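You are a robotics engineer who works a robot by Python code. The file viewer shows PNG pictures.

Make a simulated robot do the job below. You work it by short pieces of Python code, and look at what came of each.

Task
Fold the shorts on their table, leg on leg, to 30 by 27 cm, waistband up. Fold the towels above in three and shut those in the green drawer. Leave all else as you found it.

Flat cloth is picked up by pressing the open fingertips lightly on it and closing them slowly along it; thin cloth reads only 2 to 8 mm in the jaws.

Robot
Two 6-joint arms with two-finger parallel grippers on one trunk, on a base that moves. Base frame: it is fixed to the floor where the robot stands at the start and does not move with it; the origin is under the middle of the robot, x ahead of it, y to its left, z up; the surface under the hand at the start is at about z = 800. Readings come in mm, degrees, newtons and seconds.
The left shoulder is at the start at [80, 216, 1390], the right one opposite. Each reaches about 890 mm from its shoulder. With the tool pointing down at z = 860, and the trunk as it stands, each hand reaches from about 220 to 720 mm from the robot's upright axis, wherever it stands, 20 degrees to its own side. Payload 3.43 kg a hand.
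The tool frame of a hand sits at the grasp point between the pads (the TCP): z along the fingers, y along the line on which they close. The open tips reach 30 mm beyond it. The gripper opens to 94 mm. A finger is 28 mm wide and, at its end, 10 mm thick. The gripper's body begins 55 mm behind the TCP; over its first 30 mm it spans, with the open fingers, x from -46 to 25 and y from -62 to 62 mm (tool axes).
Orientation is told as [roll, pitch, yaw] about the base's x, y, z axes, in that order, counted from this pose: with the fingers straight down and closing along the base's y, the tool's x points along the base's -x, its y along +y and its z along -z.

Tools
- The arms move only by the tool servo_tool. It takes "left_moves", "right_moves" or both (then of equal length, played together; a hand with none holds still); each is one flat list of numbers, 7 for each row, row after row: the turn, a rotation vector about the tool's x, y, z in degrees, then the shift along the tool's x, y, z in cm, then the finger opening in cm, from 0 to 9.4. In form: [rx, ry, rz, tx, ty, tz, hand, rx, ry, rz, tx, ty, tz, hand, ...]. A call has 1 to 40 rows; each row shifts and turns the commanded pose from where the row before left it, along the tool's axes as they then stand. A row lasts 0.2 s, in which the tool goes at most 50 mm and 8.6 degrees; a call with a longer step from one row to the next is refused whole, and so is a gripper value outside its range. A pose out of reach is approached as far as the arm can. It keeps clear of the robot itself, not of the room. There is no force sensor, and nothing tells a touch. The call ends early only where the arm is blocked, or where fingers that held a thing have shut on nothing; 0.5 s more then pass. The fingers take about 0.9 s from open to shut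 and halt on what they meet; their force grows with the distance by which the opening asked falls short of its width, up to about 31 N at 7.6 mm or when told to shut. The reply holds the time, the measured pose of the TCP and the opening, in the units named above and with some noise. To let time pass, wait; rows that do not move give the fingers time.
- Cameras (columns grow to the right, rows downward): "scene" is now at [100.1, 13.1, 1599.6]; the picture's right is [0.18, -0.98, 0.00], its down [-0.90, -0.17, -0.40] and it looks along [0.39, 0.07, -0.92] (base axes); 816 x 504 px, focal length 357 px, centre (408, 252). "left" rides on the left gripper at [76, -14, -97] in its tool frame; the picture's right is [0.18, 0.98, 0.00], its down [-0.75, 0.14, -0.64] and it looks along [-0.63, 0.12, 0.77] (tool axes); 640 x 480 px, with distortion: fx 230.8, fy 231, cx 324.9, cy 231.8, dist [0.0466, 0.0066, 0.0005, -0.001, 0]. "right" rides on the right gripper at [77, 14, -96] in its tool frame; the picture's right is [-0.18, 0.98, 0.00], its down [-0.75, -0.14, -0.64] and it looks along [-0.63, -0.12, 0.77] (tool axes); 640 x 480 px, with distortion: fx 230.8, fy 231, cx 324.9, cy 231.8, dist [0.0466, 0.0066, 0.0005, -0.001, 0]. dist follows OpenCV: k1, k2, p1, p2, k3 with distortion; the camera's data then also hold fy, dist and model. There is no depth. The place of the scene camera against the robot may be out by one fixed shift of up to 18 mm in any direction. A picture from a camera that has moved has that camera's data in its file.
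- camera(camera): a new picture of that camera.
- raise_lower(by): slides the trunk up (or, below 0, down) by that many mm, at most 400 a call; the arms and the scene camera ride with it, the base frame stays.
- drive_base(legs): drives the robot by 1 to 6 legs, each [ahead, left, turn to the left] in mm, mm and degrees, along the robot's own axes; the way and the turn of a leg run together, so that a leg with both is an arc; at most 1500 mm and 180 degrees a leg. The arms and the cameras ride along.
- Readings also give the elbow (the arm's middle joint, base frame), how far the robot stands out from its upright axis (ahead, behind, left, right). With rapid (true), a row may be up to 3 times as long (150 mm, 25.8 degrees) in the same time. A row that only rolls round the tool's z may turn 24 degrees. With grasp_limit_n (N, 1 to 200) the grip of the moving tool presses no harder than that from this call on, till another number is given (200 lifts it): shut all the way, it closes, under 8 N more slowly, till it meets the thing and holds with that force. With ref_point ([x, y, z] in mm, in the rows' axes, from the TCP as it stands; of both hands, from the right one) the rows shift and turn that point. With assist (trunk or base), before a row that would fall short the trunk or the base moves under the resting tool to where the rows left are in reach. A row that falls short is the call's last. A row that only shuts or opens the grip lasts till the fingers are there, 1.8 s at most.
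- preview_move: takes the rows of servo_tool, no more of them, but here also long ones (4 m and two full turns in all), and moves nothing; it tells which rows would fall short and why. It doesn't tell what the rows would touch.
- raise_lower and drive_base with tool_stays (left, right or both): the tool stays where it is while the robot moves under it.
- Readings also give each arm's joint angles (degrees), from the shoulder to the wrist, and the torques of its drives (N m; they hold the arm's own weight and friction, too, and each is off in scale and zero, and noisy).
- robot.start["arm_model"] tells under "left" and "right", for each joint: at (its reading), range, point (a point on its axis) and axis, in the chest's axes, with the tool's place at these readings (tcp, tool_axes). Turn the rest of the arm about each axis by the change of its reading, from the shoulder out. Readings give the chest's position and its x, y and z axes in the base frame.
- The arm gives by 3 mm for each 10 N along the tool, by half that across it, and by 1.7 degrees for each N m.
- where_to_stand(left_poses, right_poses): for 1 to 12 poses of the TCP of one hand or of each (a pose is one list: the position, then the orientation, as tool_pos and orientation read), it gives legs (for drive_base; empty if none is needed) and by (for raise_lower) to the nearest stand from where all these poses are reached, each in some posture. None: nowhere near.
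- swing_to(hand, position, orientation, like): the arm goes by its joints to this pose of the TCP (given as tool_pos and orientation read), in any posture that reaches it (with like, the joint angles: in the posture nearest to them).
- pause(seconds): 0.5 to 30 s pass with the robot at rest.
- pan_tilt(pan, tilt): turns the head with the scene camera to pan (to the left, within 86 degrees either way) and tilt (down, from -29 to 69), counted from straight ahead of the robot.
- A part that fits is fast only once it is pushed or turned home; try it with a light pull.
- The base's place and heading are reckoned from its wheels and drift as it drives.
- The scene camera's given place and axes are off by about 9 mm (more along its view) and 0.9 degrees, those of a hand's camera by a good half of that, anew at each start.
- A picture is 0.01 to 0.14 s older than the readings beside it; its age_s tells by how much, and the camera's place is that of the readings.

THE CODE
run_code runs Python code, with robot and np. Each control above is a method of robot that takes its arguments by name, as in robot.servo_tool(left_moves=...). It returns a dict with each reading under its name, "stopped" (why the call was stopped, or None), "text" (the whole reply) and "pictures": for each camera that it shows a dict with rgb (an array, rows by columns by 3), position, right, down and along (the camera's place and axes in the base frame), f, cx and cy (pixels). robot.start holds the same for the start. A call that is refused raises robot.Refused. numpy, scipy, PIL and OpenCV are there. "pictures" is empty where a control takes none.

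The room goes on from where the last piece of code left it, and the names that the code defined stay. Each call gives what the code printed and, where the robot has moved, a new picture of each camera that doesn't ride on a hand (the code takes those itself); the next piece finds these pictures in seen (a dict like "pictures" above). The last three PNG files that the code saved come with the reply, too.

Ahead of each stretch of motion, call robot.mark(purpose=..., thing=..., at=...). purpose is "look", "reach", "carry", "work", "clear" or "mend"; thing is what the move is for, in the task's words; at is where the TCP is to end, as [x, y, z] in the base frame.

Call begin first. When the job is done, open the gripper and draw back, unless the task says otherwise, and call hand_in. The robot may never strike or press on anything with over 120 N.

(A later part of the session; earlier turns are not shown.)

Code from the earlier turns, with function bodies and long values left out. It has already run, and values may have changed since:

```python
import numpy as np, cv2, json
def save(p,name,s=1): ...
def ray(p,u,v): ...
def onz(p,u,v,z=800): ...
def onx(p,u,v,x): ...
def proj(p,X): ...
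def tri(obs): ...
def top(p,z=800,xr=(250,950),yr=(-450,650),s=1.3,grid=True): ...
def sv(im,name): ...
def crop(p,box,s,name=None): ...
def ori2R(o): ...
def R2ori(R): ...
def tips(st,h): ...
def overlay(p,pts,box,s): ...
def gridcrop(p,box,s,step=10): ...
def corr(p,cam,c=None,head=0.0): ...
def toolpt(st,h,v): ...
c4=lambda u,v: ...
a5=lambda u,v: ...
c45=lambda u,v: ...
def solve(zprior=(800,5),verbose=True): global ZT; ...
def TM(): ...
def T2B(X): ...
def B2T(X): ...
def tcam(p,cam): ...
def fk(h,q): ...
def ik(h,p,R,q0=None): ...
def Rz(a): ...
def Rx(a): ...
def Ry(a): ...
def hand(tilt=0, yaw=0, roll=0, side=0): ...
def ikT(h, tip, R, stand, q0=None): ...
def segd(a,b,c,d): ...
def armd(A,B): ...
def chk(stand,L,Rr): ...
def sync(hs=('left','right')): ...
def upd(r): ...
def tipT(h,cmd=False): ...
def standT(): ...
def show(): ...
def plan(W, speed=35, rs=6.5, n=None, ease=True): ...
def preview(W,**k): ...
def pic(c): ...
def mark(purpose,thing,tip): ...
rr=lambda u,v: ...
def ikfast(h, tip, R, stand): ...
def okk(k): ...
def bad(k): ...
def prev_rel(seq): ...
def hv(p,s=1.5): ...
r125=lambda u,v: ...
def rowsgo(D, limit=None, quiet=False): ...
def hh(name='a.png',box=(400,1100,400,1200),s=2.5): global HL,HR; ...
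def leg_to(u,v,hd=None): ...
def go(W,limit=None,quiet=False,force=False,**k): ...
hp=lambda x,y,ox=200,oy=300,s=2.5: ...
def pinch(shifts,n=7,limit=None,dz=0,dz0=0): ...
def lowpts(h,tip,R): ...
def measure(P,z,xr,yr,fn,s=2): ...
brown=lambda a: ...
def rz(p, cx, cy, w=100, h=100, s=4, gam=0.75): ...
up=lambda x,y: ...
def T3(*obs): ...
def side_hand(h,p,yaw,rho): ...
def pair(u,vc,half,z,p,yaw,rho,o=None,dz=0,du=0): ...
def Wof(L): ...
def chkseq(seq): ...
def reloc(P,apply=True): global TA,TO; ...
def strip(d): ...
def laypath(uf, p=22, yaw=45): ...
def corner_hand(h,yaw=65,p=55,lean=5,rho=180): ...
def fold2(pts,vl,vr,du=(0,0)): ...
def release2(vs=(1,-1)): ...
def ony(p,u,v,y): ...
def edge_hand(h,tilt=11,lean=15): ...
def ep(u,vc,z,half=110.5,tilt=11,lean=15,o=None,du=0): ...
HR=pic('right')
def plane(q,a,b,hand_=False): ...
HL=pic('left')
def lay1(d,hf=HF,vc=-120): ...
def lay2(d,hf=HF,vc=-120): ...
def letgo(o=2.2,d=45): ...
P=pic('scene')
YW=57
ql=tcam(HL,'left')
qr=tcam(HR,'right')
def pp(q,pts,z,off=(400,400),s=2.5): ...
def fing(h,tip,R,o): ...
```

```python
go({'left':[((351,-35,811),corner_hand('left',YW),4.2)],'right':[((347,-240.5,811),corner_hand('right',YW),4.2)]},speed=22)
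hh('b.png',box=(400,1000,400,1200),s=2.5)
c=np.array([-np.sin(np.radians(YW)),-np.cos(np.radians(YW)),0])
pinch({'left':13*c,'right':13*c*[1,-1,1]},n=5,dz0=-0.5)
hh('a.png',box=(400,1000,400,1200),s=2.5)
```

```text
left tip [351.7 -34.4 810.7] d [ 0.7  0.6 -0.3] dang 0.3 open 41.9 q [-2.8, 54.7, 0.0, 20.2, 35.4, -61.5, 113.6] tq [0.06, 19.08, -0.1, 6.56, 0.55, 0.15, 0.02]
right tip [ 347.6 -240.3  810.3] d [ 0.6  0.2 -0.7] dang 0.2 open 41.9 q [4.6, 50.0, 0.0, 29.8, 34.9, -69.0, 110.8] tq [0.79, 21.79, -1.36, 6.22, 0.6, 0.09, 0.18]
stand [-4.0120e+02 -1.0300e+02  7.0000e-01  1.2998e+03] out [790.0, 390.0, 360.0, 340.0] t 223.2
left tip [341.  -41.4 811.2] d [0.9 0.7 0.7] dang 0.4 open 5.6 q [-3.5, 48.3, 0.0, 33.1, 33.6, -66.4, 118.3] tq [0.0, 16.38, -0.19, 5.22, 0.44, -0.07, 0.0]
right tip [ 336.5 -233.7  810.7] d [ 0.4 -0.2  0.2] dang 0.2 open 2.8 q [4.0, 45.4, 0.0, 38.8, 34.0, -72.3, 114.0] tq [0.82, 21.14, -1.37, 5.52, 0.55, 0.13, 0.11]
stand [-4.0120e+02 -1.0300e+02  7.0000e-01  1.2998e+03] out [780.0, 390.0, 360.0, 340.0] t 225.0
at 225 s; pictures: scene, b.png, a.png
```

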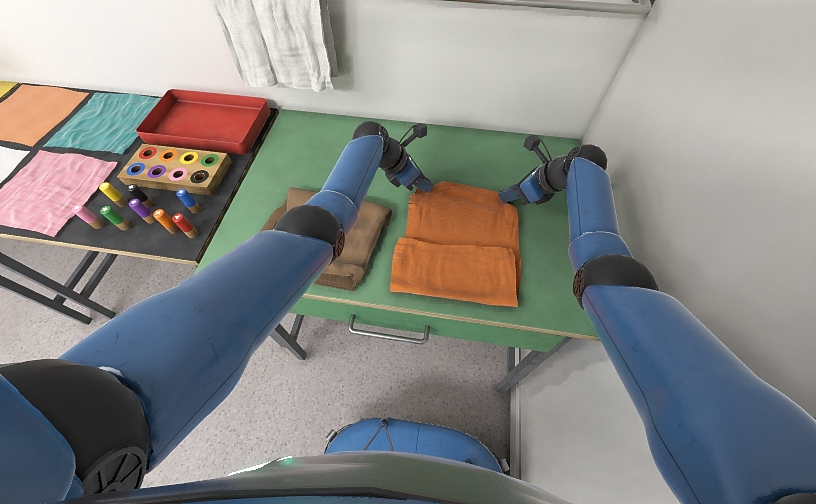

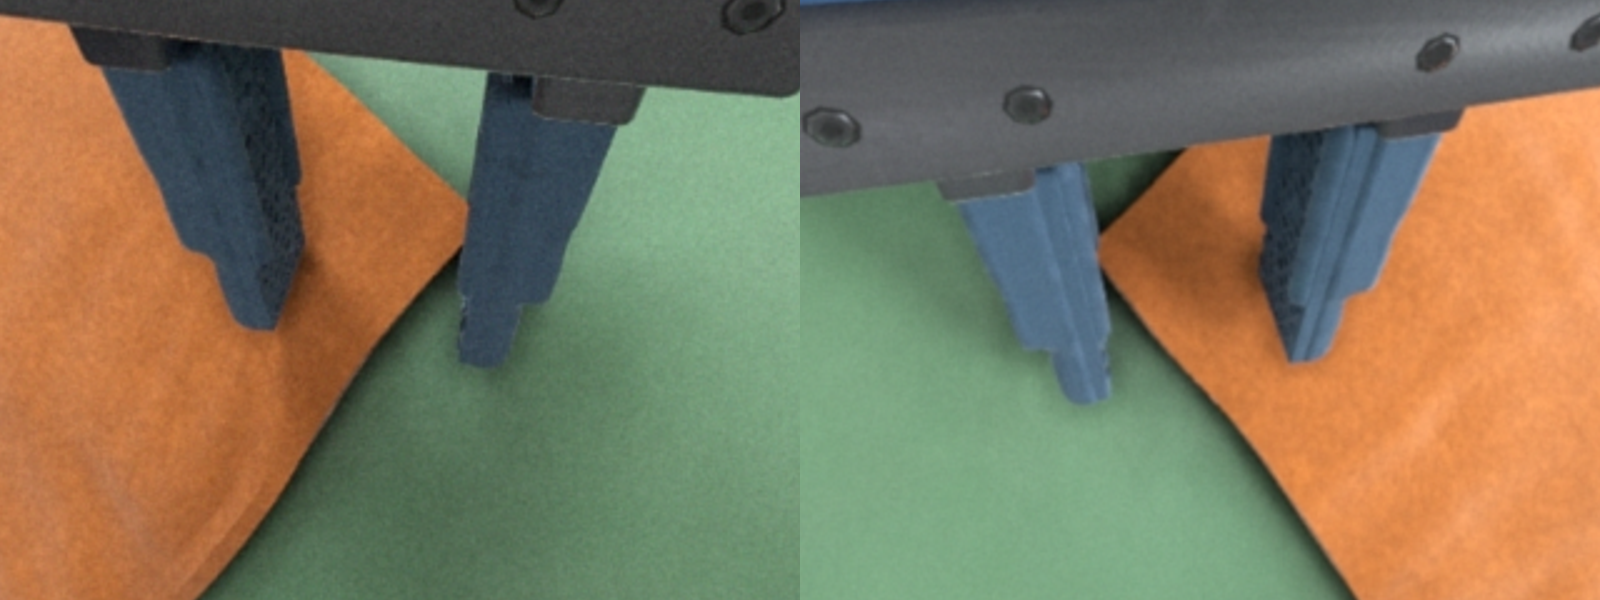

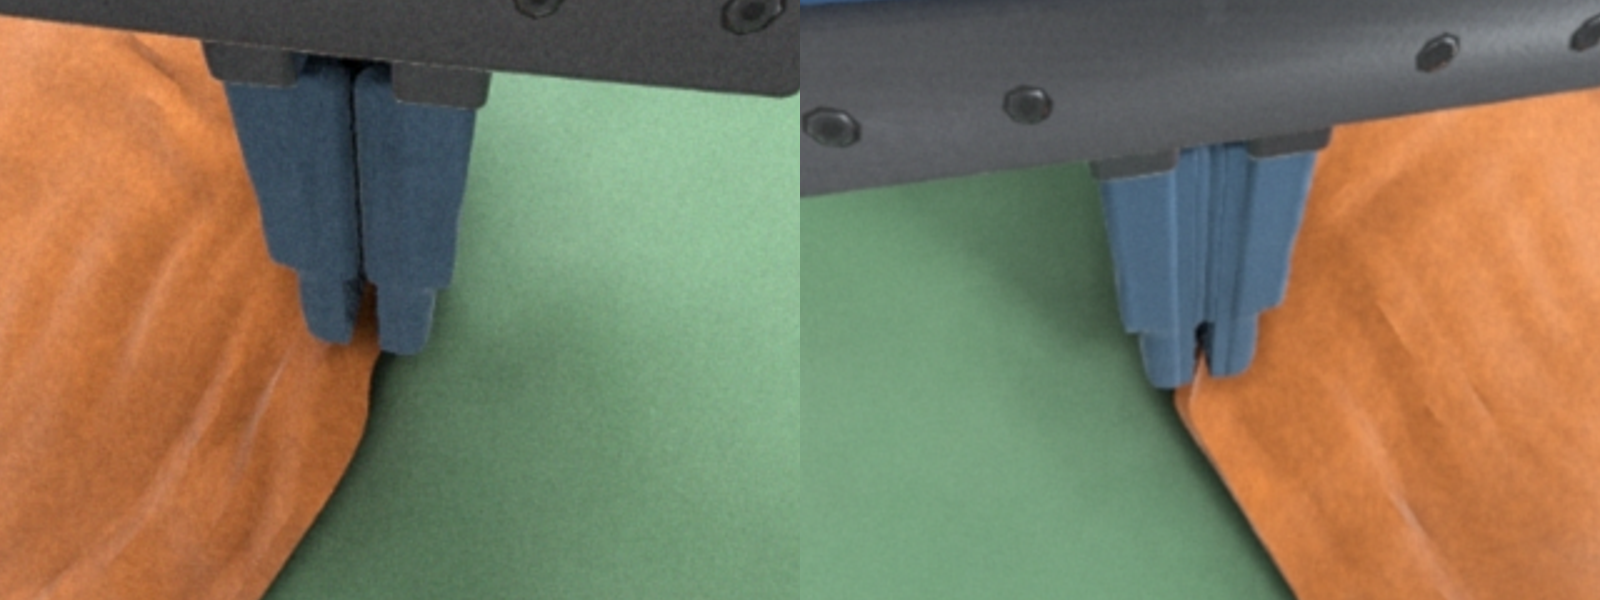

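```python
mark('work','orange towel',(72,-36,833))
W=fold2([(299,860,8),(229,905,20),(149,888,32),(102,852,38)],-36,-236)
W['left'][0]=(W['left'][0][0],Ry(-8)@corner_hand('left',60),None);W['right'][0]=(W['right'][0][0],Ry(-8)@corner_hand('right',60),None)
go(W,speed=26)
P=pic('scene');sv(top(tcam(P,'scene'),z=815,xr=(-80,320),yr=(-400,150),s=2),'b.png')
hh('a.png',box=(300,1200,300,1300),s=2.5)
```

```text
left tip [102.1 -35.8 851.8] d [ 0.1  0.2 -0.2] dang 0.2 open 5.3 q [-4.5, -12.8, 0.0, 116.4, 36.7, -57.6, 101.7] tq [0.5, 3.23, -0.02, 7.2, 0.66, 0.66, 0.08]
right tip [ 102.2 -236.1  851.3] d [ 0.2 -0.1 -0.7] dang 0.3 open 2.5 q [10.3, -12.9, 0.0, 116.3, 45.4, -66.2, 90.1] tq [0.6, 5.33, -1.44, 6.77, 0.77, 0.86, 0.06]
stand [-4.0120e+02 -1.0300e+02  7.0000e-01  1.2998e+03] out [510.0, 390.0, 360.0, 340.0] t 228.1
at 228 s; pictures: scene, b.png, a.png
```

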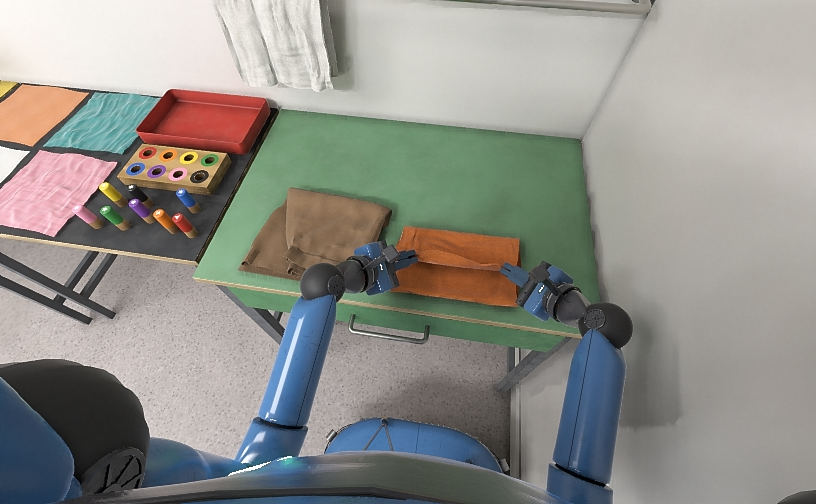

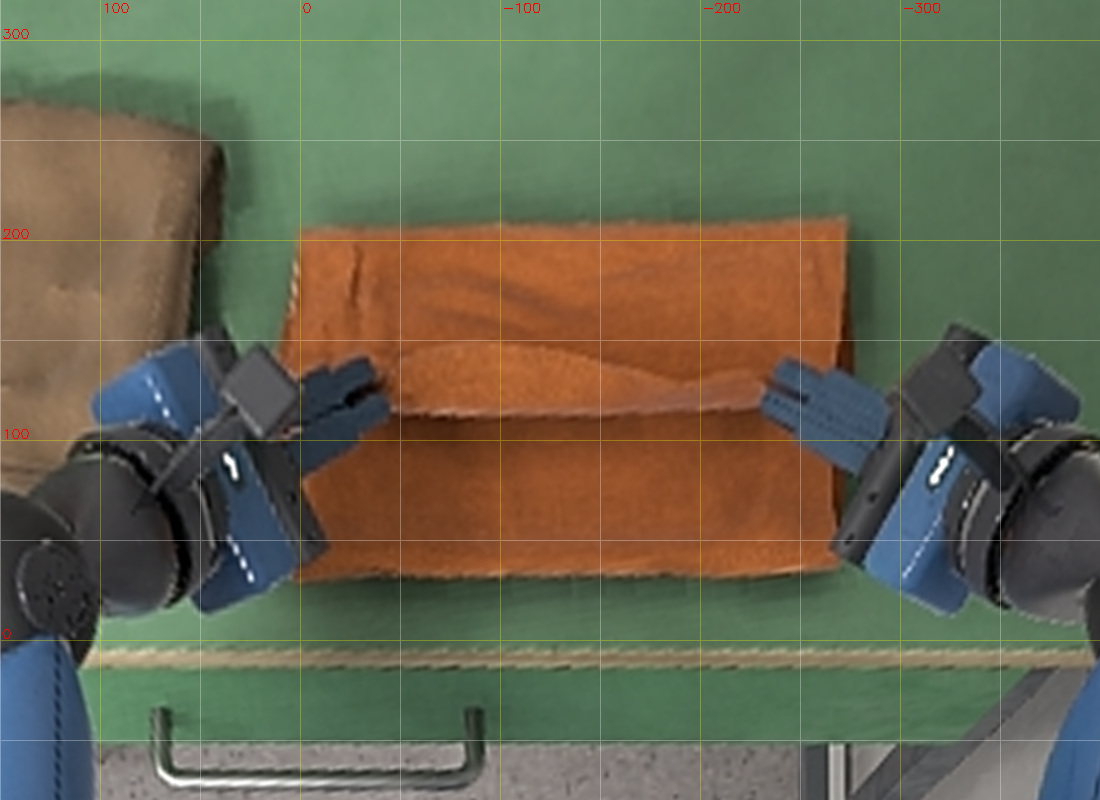

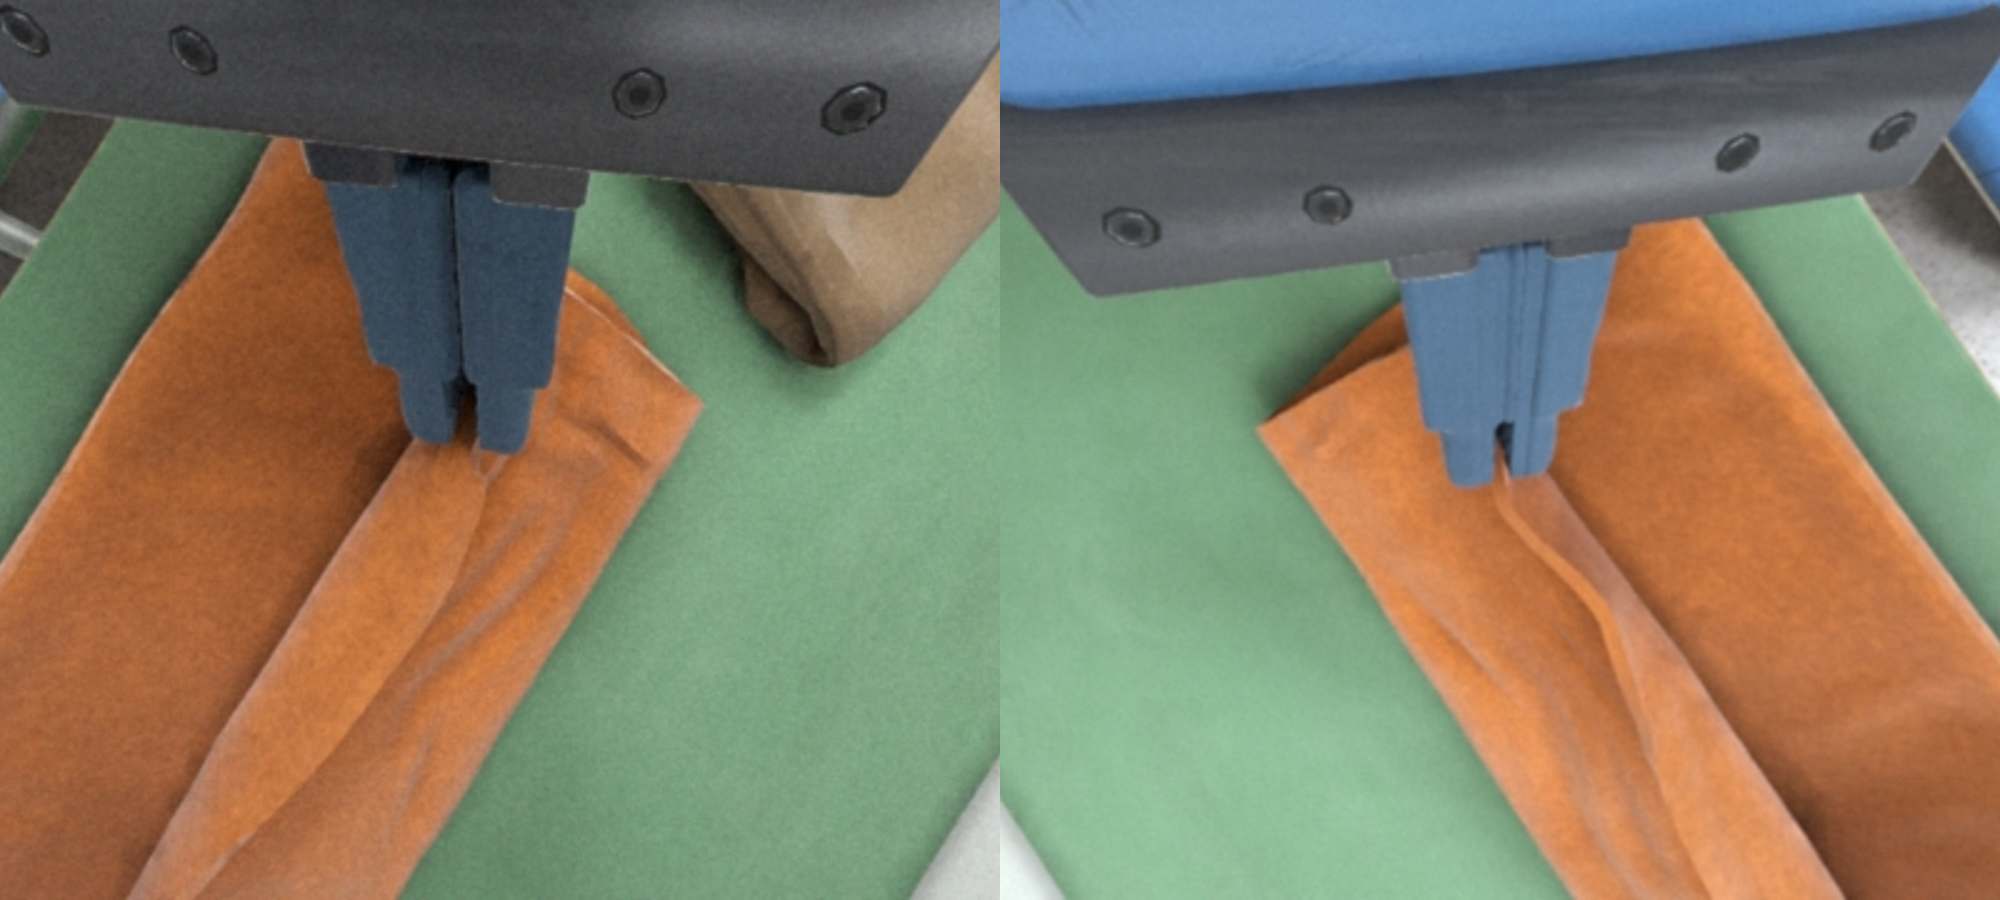

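```python
go(fold2([(80,840,39),(66,833,39)],-35,-237,du=(0,-2)),speed=18)
P=pic('scene');a=top(tcam(P,'scene'),z=815,xr=(-80,320),yr=(-400,150),s=1.6)
def rel2(k=(0,0)):
    D={}
    for h,s in zip(('left','right'),(1,-1)):
        t,R=tipT(h,True)
        D[h]=[(t+[a,s*b,c],None,2.2) for a,b,c in[(0,0,2),(0,0,5),(-2,0,5),(-12,2,4),(-26,6,3),(-40,12,5),(-48,18,16),(-50,24,32)]]
    return D
D=rel2()
preview({h:[D[h][i] for i in(4,5,6,7)] for h in D})
sv(a,'b.png');hh('a.png',box=(300,1200,300,1300),s=2.5)
```

```text
left tip [ 66.3 -34.6 833. ] d [ 0.3  0.4 -0. ] dang 0.3 open 5.3 q [-4.9, -19.1, 0.0, 117.7, 38.7, -52.9, 97.8] tq [0.79, 1.07, 0.2, 6.93, 0.58, 0.63, -0.04]
right tip [  64.  -236.9  832.1] d [ 0.   0.1 -0.9] dang 0.1 open 2.5 q [12.2, -19.4, 0.0, 117.7, 48.5, -63.5, 83.8] tq [0.53, 3.49, -1.38, 7.21, 0.72, 0.75, 0.14]
stand [-4.0120e+02 -1.0300e+02  7.0000e-01  1.2998e+03] out [480.0, 390.0, 360.0, 340.0] t 229.6
4 rows: right hand would fall short: row 3, 4 (row 3: the arm would meet the robot's body; short by 4.0 mm and 0.0 degrees; the last pose is in reach with the trunk moved by -100.0 mm; with assist the robot looks for a place from which the rows are in reach)
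at 230 s; pictures: scene, b.png, a.png
```

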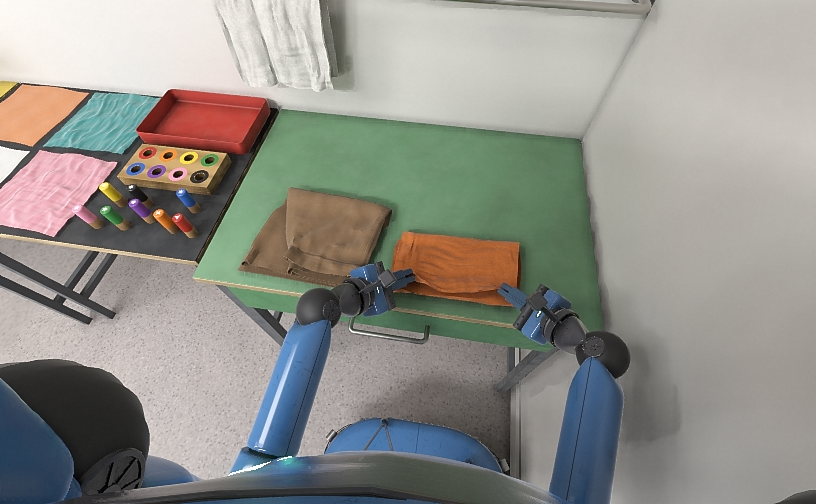

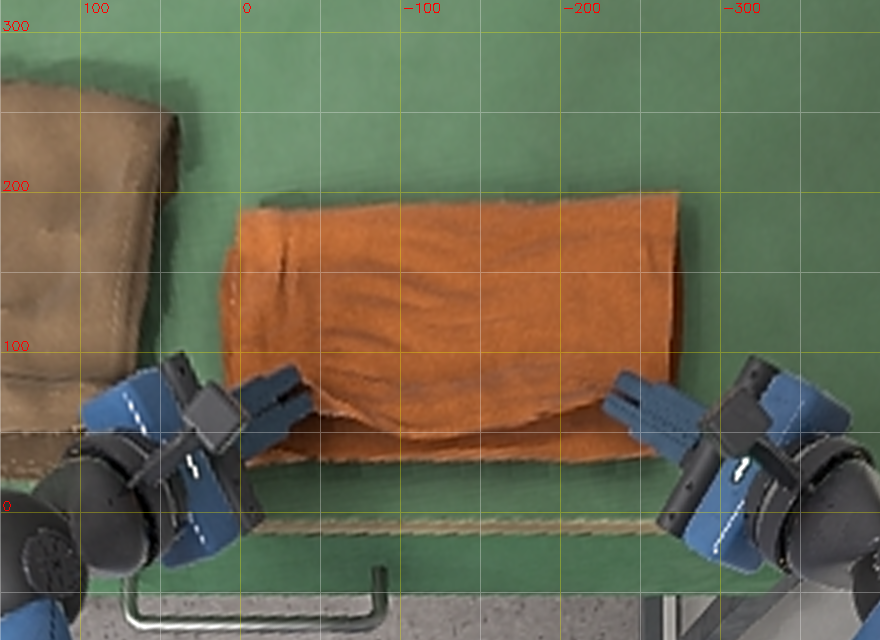

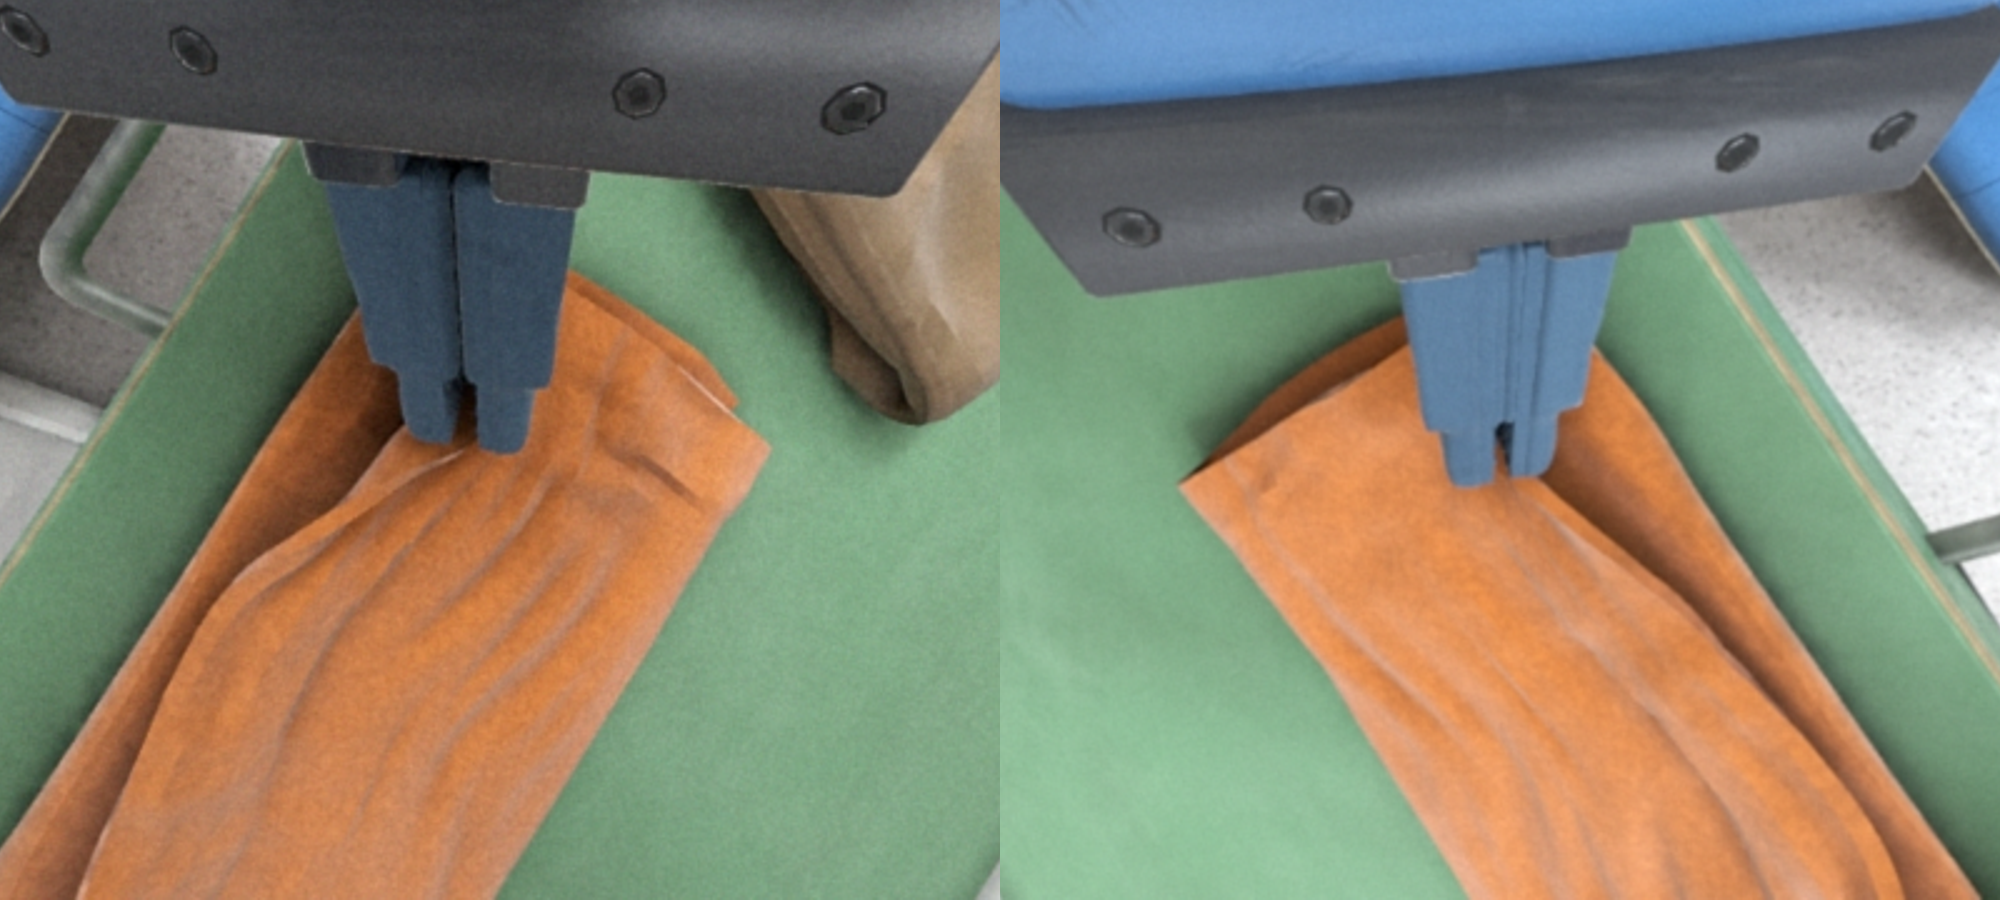

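```python
D={}
for h,s in zip(('left','right'),(1,-1)):
    t,R=tipT(h,True)
    D[h]=[(t+[a,s*b,c],None,2.2) for a,b,c in[(-2,0,2),(-2,0,5),(-4,0,5),(-13,1,4),(-26,3,3),(-38,5,6),(-42,6,18),(-40,6,34)]]
preview({h:[D[h][i] for i in(4,5,6,7)] for h in D})
mark('clear','orange towel',(26,-29,867))
rowsgo(D);sync()
P=pic('scene');sv(top(tcam(P,'scene'),z=815,xr=(-80,320),yr=(-400,150),s=2),'b.png');hh('a.png',box=(300,1200,300,1300),s=2.5)
```

```text
4 rows: every row is in reach
left tip [ 26.8 -28.4 867. ] d [ 0.8  0.6 -0. ] dang 0.3 open 22.3 q [-3.9, -25.3, 0.0, 128.1, 37.6, -56.7, 100.0] tq [0.51, -0.83, -0.03, 7.07, 0.79, 0.78, -0.08]
right tip [  24.6 -243.   866.5] d [ 0.6  0.  -0.5] dang 0.2 open 21.4 q [16.2, -25.2, 0.0, 127.9, 48.9, -69.3, 84.5] tq [1.36, 1.9, -1.39, 6.46, 0.98, 0.48, 0.15]
stand [-4.0120e+02 -1.0300e+02  7.0000e-01  1.2998e+03] out [440.0, 390.0, 360.0, 340.0] t 231.7
at 232 s; pictures: scene, b.png, a.png
```

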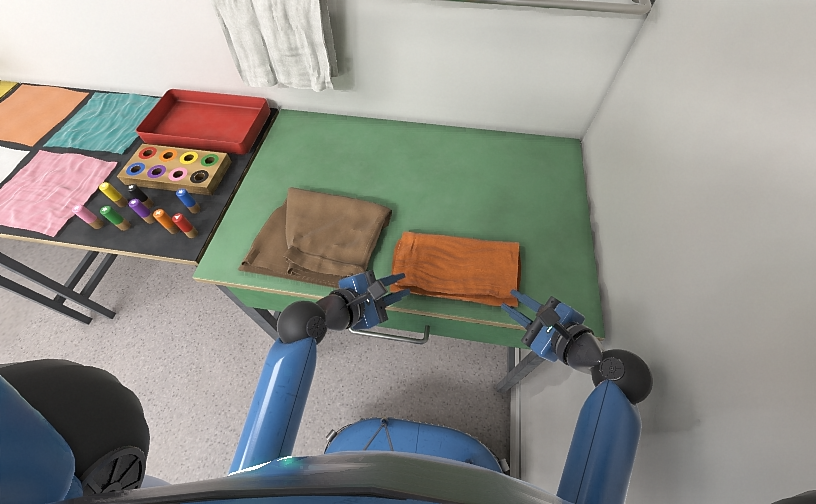

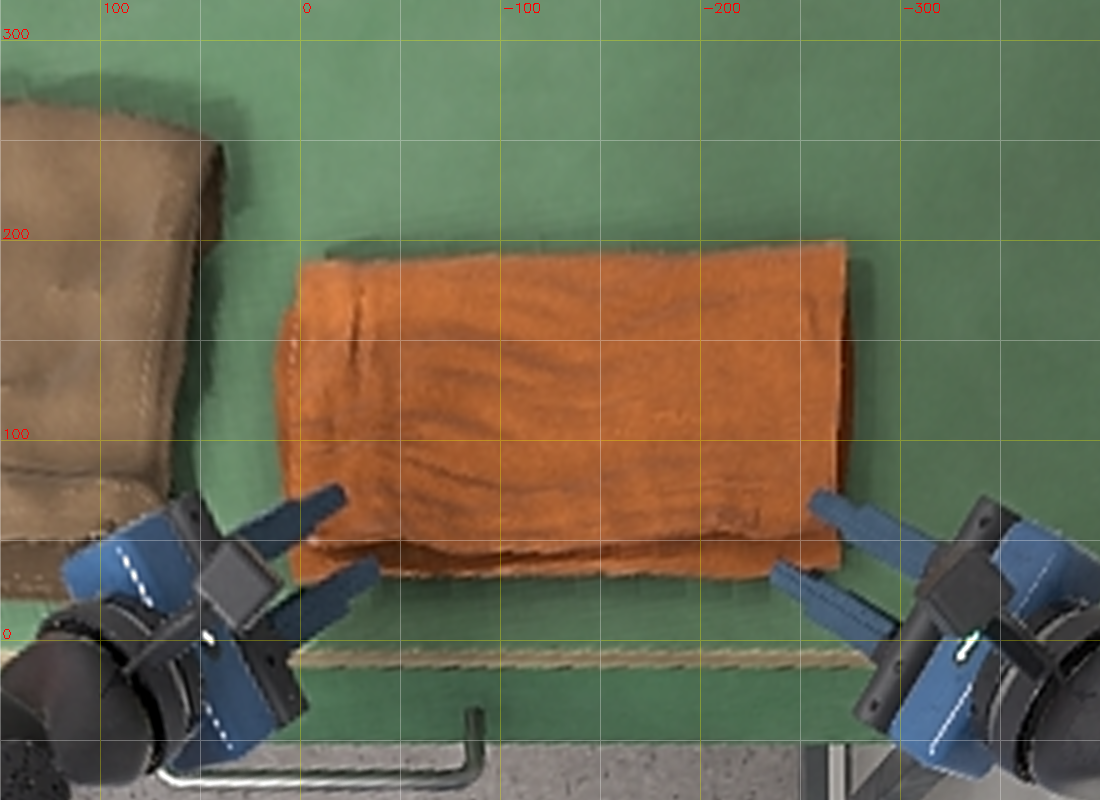

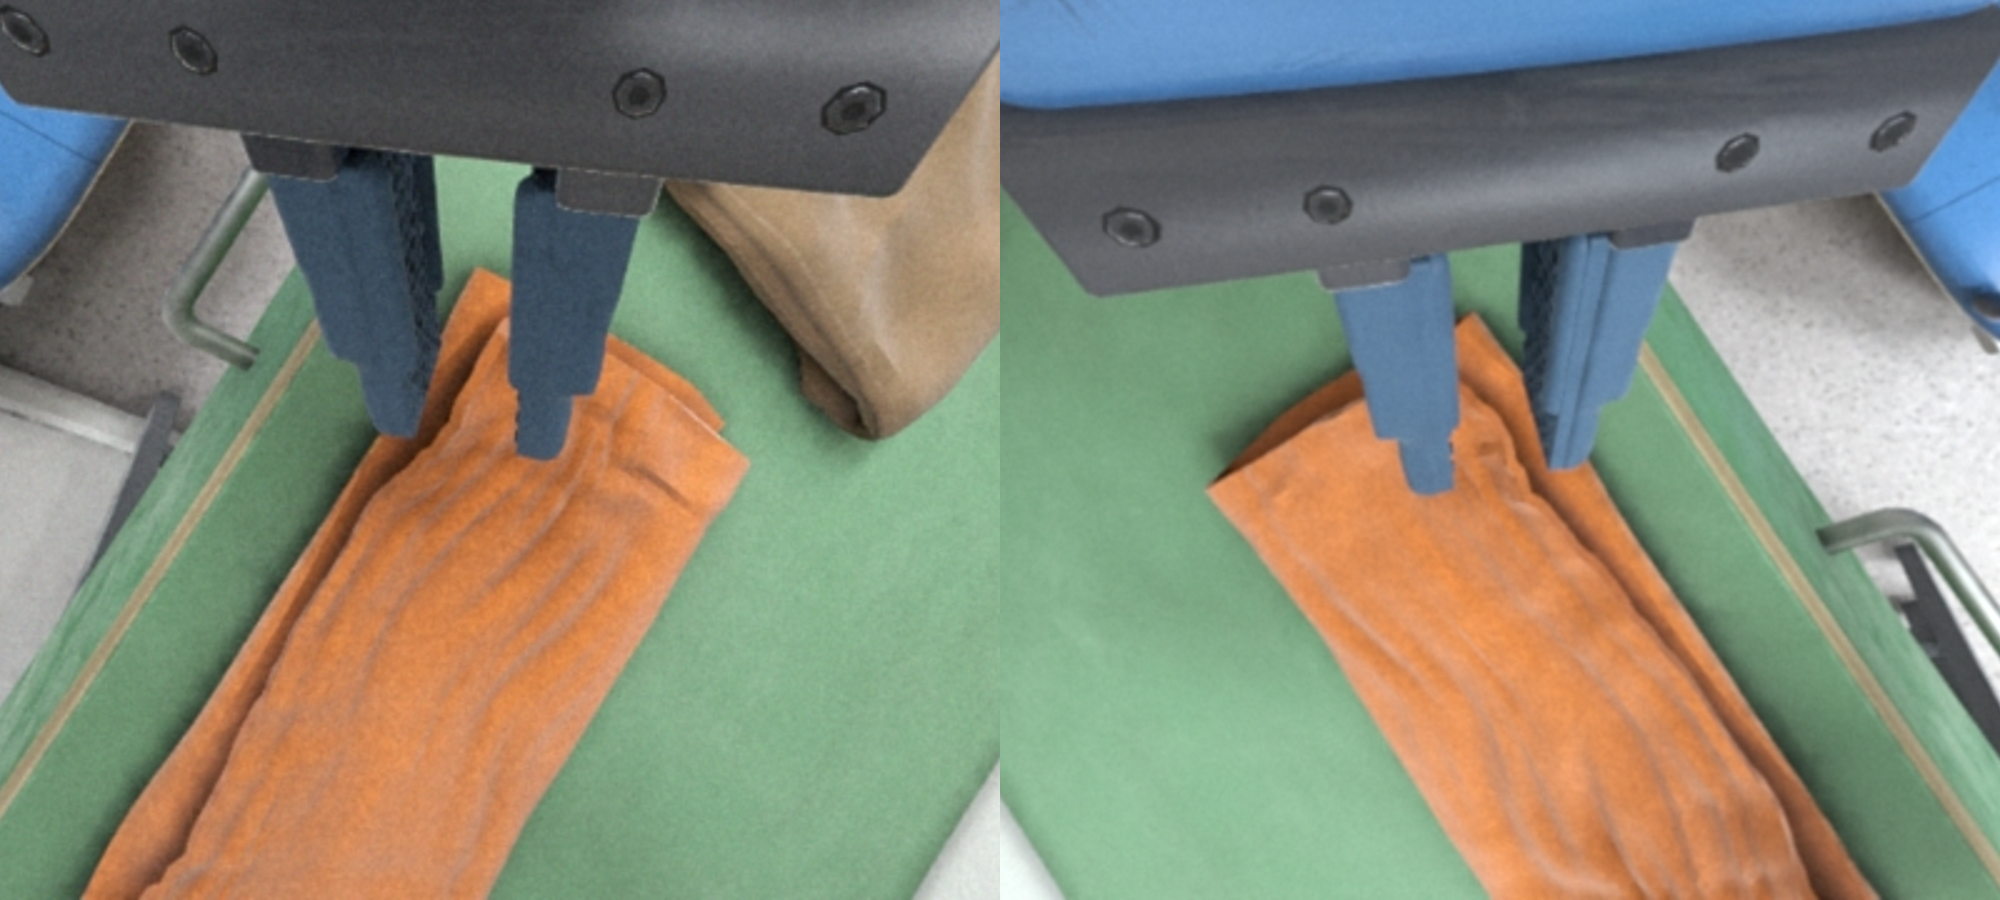

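```python
P=pic('scene');qs=tcam(P,'scene')
sv(gridcrop(P,(40,60,320,260),4,step=10),'a.png')
sv(top(qs,z=800,xr=(-50,650),yr=(300,1000),s=1.3),'b.png')
print(onz(qs,88,322,0).round(),onz(qs,303,357,0).round())
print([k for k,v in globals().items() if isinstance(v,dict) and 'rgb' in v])
print(robot.start['pictures']['scene']['position'])
```

```text
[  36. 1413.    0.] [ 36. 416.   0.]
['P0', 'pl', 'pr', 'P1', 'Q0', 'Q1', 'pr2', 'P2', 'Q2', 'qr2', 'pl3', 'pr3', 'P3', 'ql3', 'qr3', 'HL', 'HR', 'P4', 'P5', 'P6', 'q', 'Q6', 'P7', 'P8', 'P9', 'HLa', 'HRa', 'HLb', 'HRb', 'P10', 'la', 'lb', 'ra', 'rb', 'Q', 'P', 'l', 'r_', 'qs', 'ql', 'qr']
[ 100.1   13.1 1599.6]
at 232 s; pictures: a.png, b.png
```

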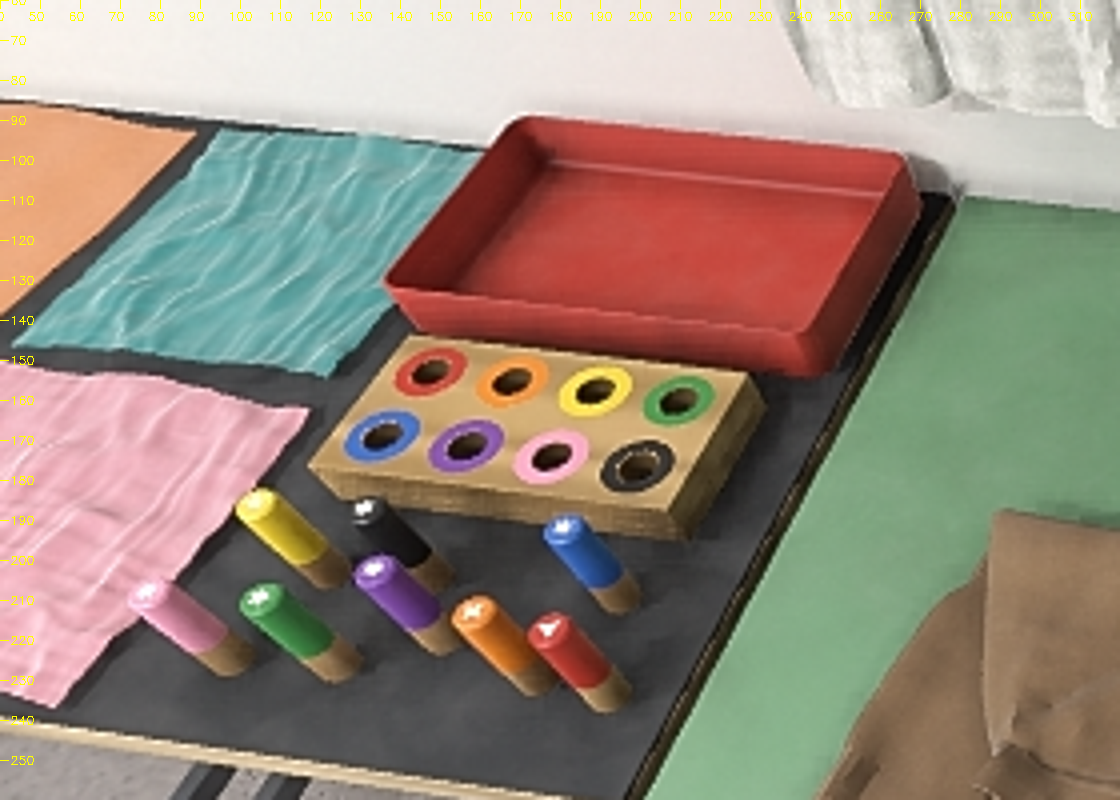

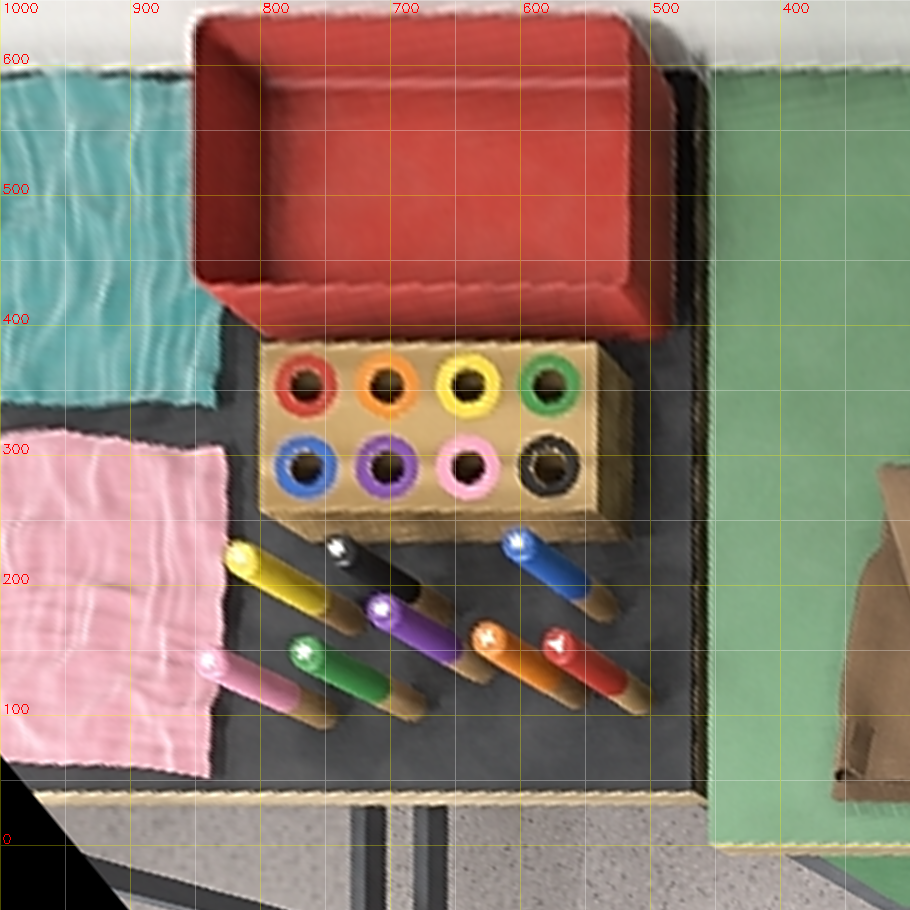

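```python
WL=[((90,-5,925),side_hand('left',32,38,112),3.2),((180,45,958),side_hand('left',22,44,56),4.2),((259,90,965),side_hand('left',15,48,0),4.6)]
WR=[((90,-228,925),side_hand('right',32,38,112),3.2),((180,-212,958),side_hand('right',22,42,56),4.2),((259,-212,965),side_hand('right',15,45,0),4.6)]
chkseq([(standT(),{'left':a,'right':b}) for a,b in zip(WL,WR)])
mark('reach','white towel',(395,548,965))
go({'left':WL,'right':WR},speed=38,rs=7.8)
upd(robot.drive_base(legs=[leg_to(-270,355,0)]));sync()
P=pic('scene');reloc(P);show()
hh('a.png',box=(0,1600,0,1200),s=1.5)
```

```text
l [0, -13, 130, 35, -70, 75] e0 el[-367, 113, 938] wr[-67, 118, 1050] | r [8, -13, 130, 39, -73, 70] e0 el[-364, -312, 939] wr[-67, -351, 1050]
l [13, 3, 113, 55, -73, 4] e0 el[-270, 126, 940] wr[23, 196, 1046] | r [7, 0, 116, 49, -68, 9] e0 el[-281, -322, 938] wr[18, -358, 1046]
l [18, 17, 91, 68, -73, -66] e0 el[-190, 159, 964] wr[107, 259, 1026] | r [8, 12, 98, 60, -62, -57] e0 el[-210, -332, 953] wr[98, -372, 1026]
left tip [258.1  89.5 966.5] d [-0.9 -0.5  1.5] dang 0.4 open 45.3 q [18.3, 16.5, 0.0, 91.8, 67.6, -73.6, -65.8] tq [0.06, 11.94, -0.03, 6.59, 1.07, 0.54, 0.04]
right tip [ 258.7 -210.8  964.8] d [-0.3  1.2 -0.2] dang 0.3 open 45.6 q [7.6, 11.5, 0.0, 98.6, 59.4, -62.2, -57.1] tq [0.66, 12.79, -1.35, 7.14, 0.87, 0.78, 0.2]
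stand [-4.0120e+02 -1.0300e+02  7.0000e-01  1.2998e+03] out [690.0, 390.0, 420.0, 340.0] t 236.3
STOPPED: stopped in leg 1: the robot was blocked (the scanner: something stands in the base's way); the commanded pose is now the measured one
front n 56 du -3.8 dang -0.28 side n 101 dv 11.2 [ 2.5 12. ]
left tip [388.3 506.7 966.5] d [0. 0. 0.] dang 0.0 open 45.3 q [18.3, 16.5, 0.0, 91.7, 67.6, -73.6, -65.6] tq [0.33, 11.38, -0.02, 6.8, 1.1, 0.47, -0.03]
right tip [384.6 206.1 965.1] d [0. 0. 0.] dang 0.0 open 45.6 q [7.7, 11.6, 0.0, 98.6, 59.4, -62.3, -57.0] tq [0.74, 13.36, -1.33, 6.8, 0.92, 0.73, 0.13]
stand [-2.7180e+02  3.2440e+02 -4.0000e-01  1.2998e+03] out [690.0, 380.0, 420.0, 360.0] t 243.6
at 244 s; pictures: scene, a.png
```

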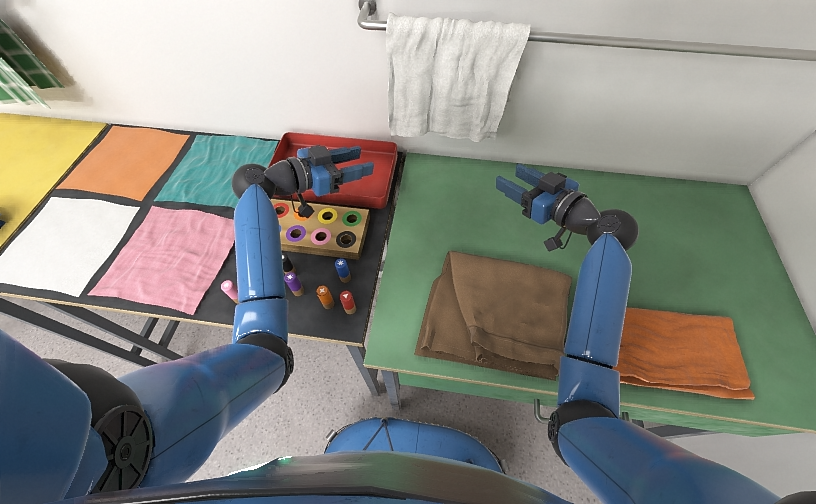

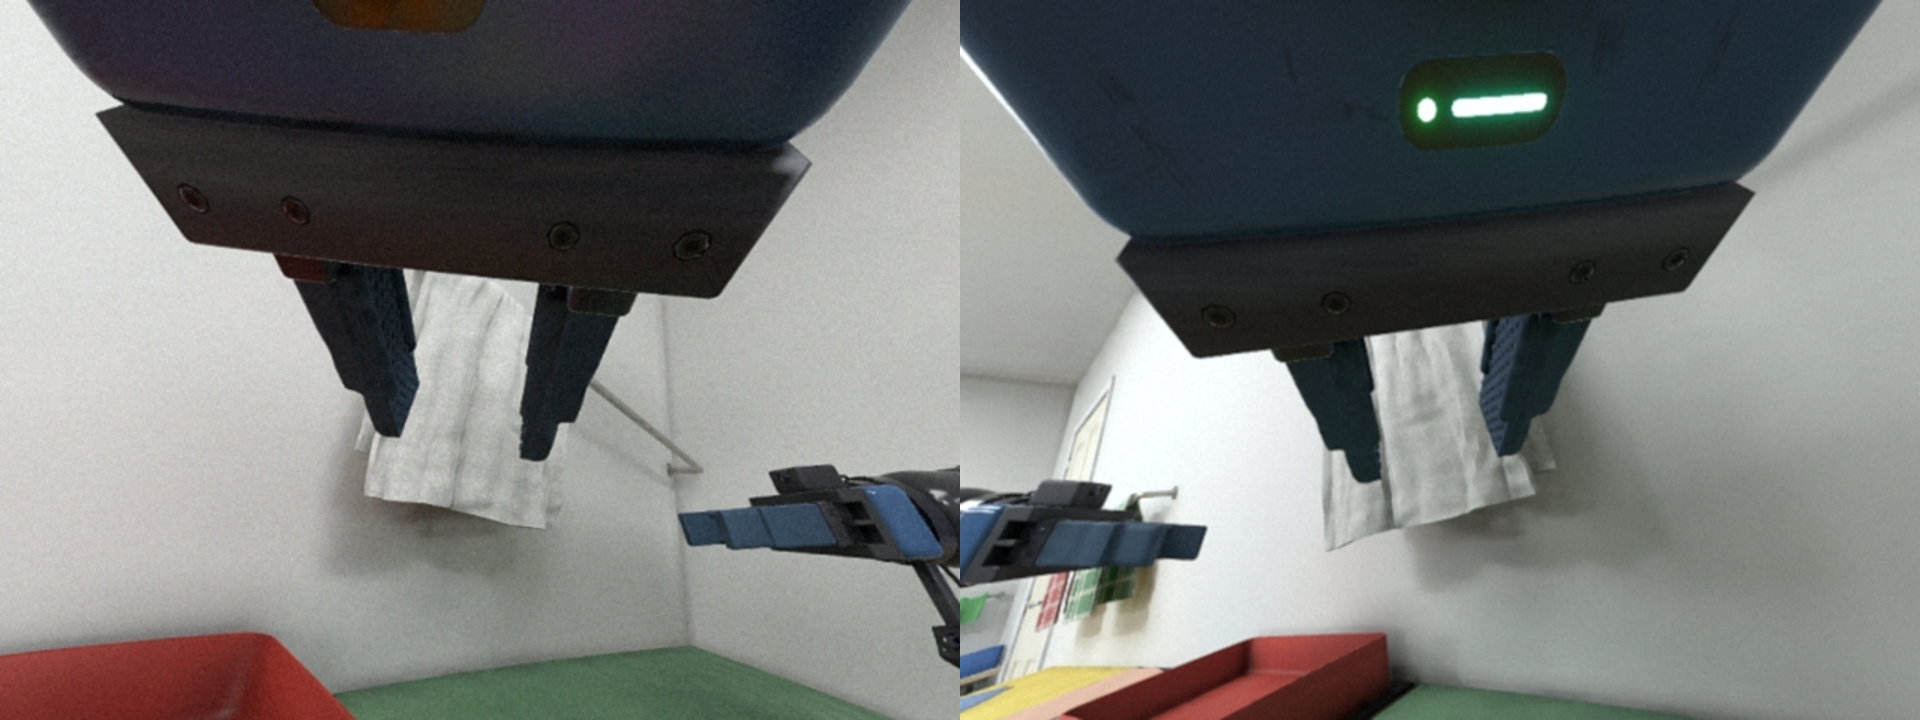

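```python
qs=tcam(P,'scene');ql=tcam(HL,'left');qr=tcam(HR,'right')
sv(gridcrop(P,(370,90,520,160),7,step=10),'b.png')
sv(np.vstack([rz(HL,310,310,180,110,6,1.3),rz(HR,320,330,180,110,6,1.3)]),'a.png')
```

```text
at 244 s; pictures: b.png, a.png
```

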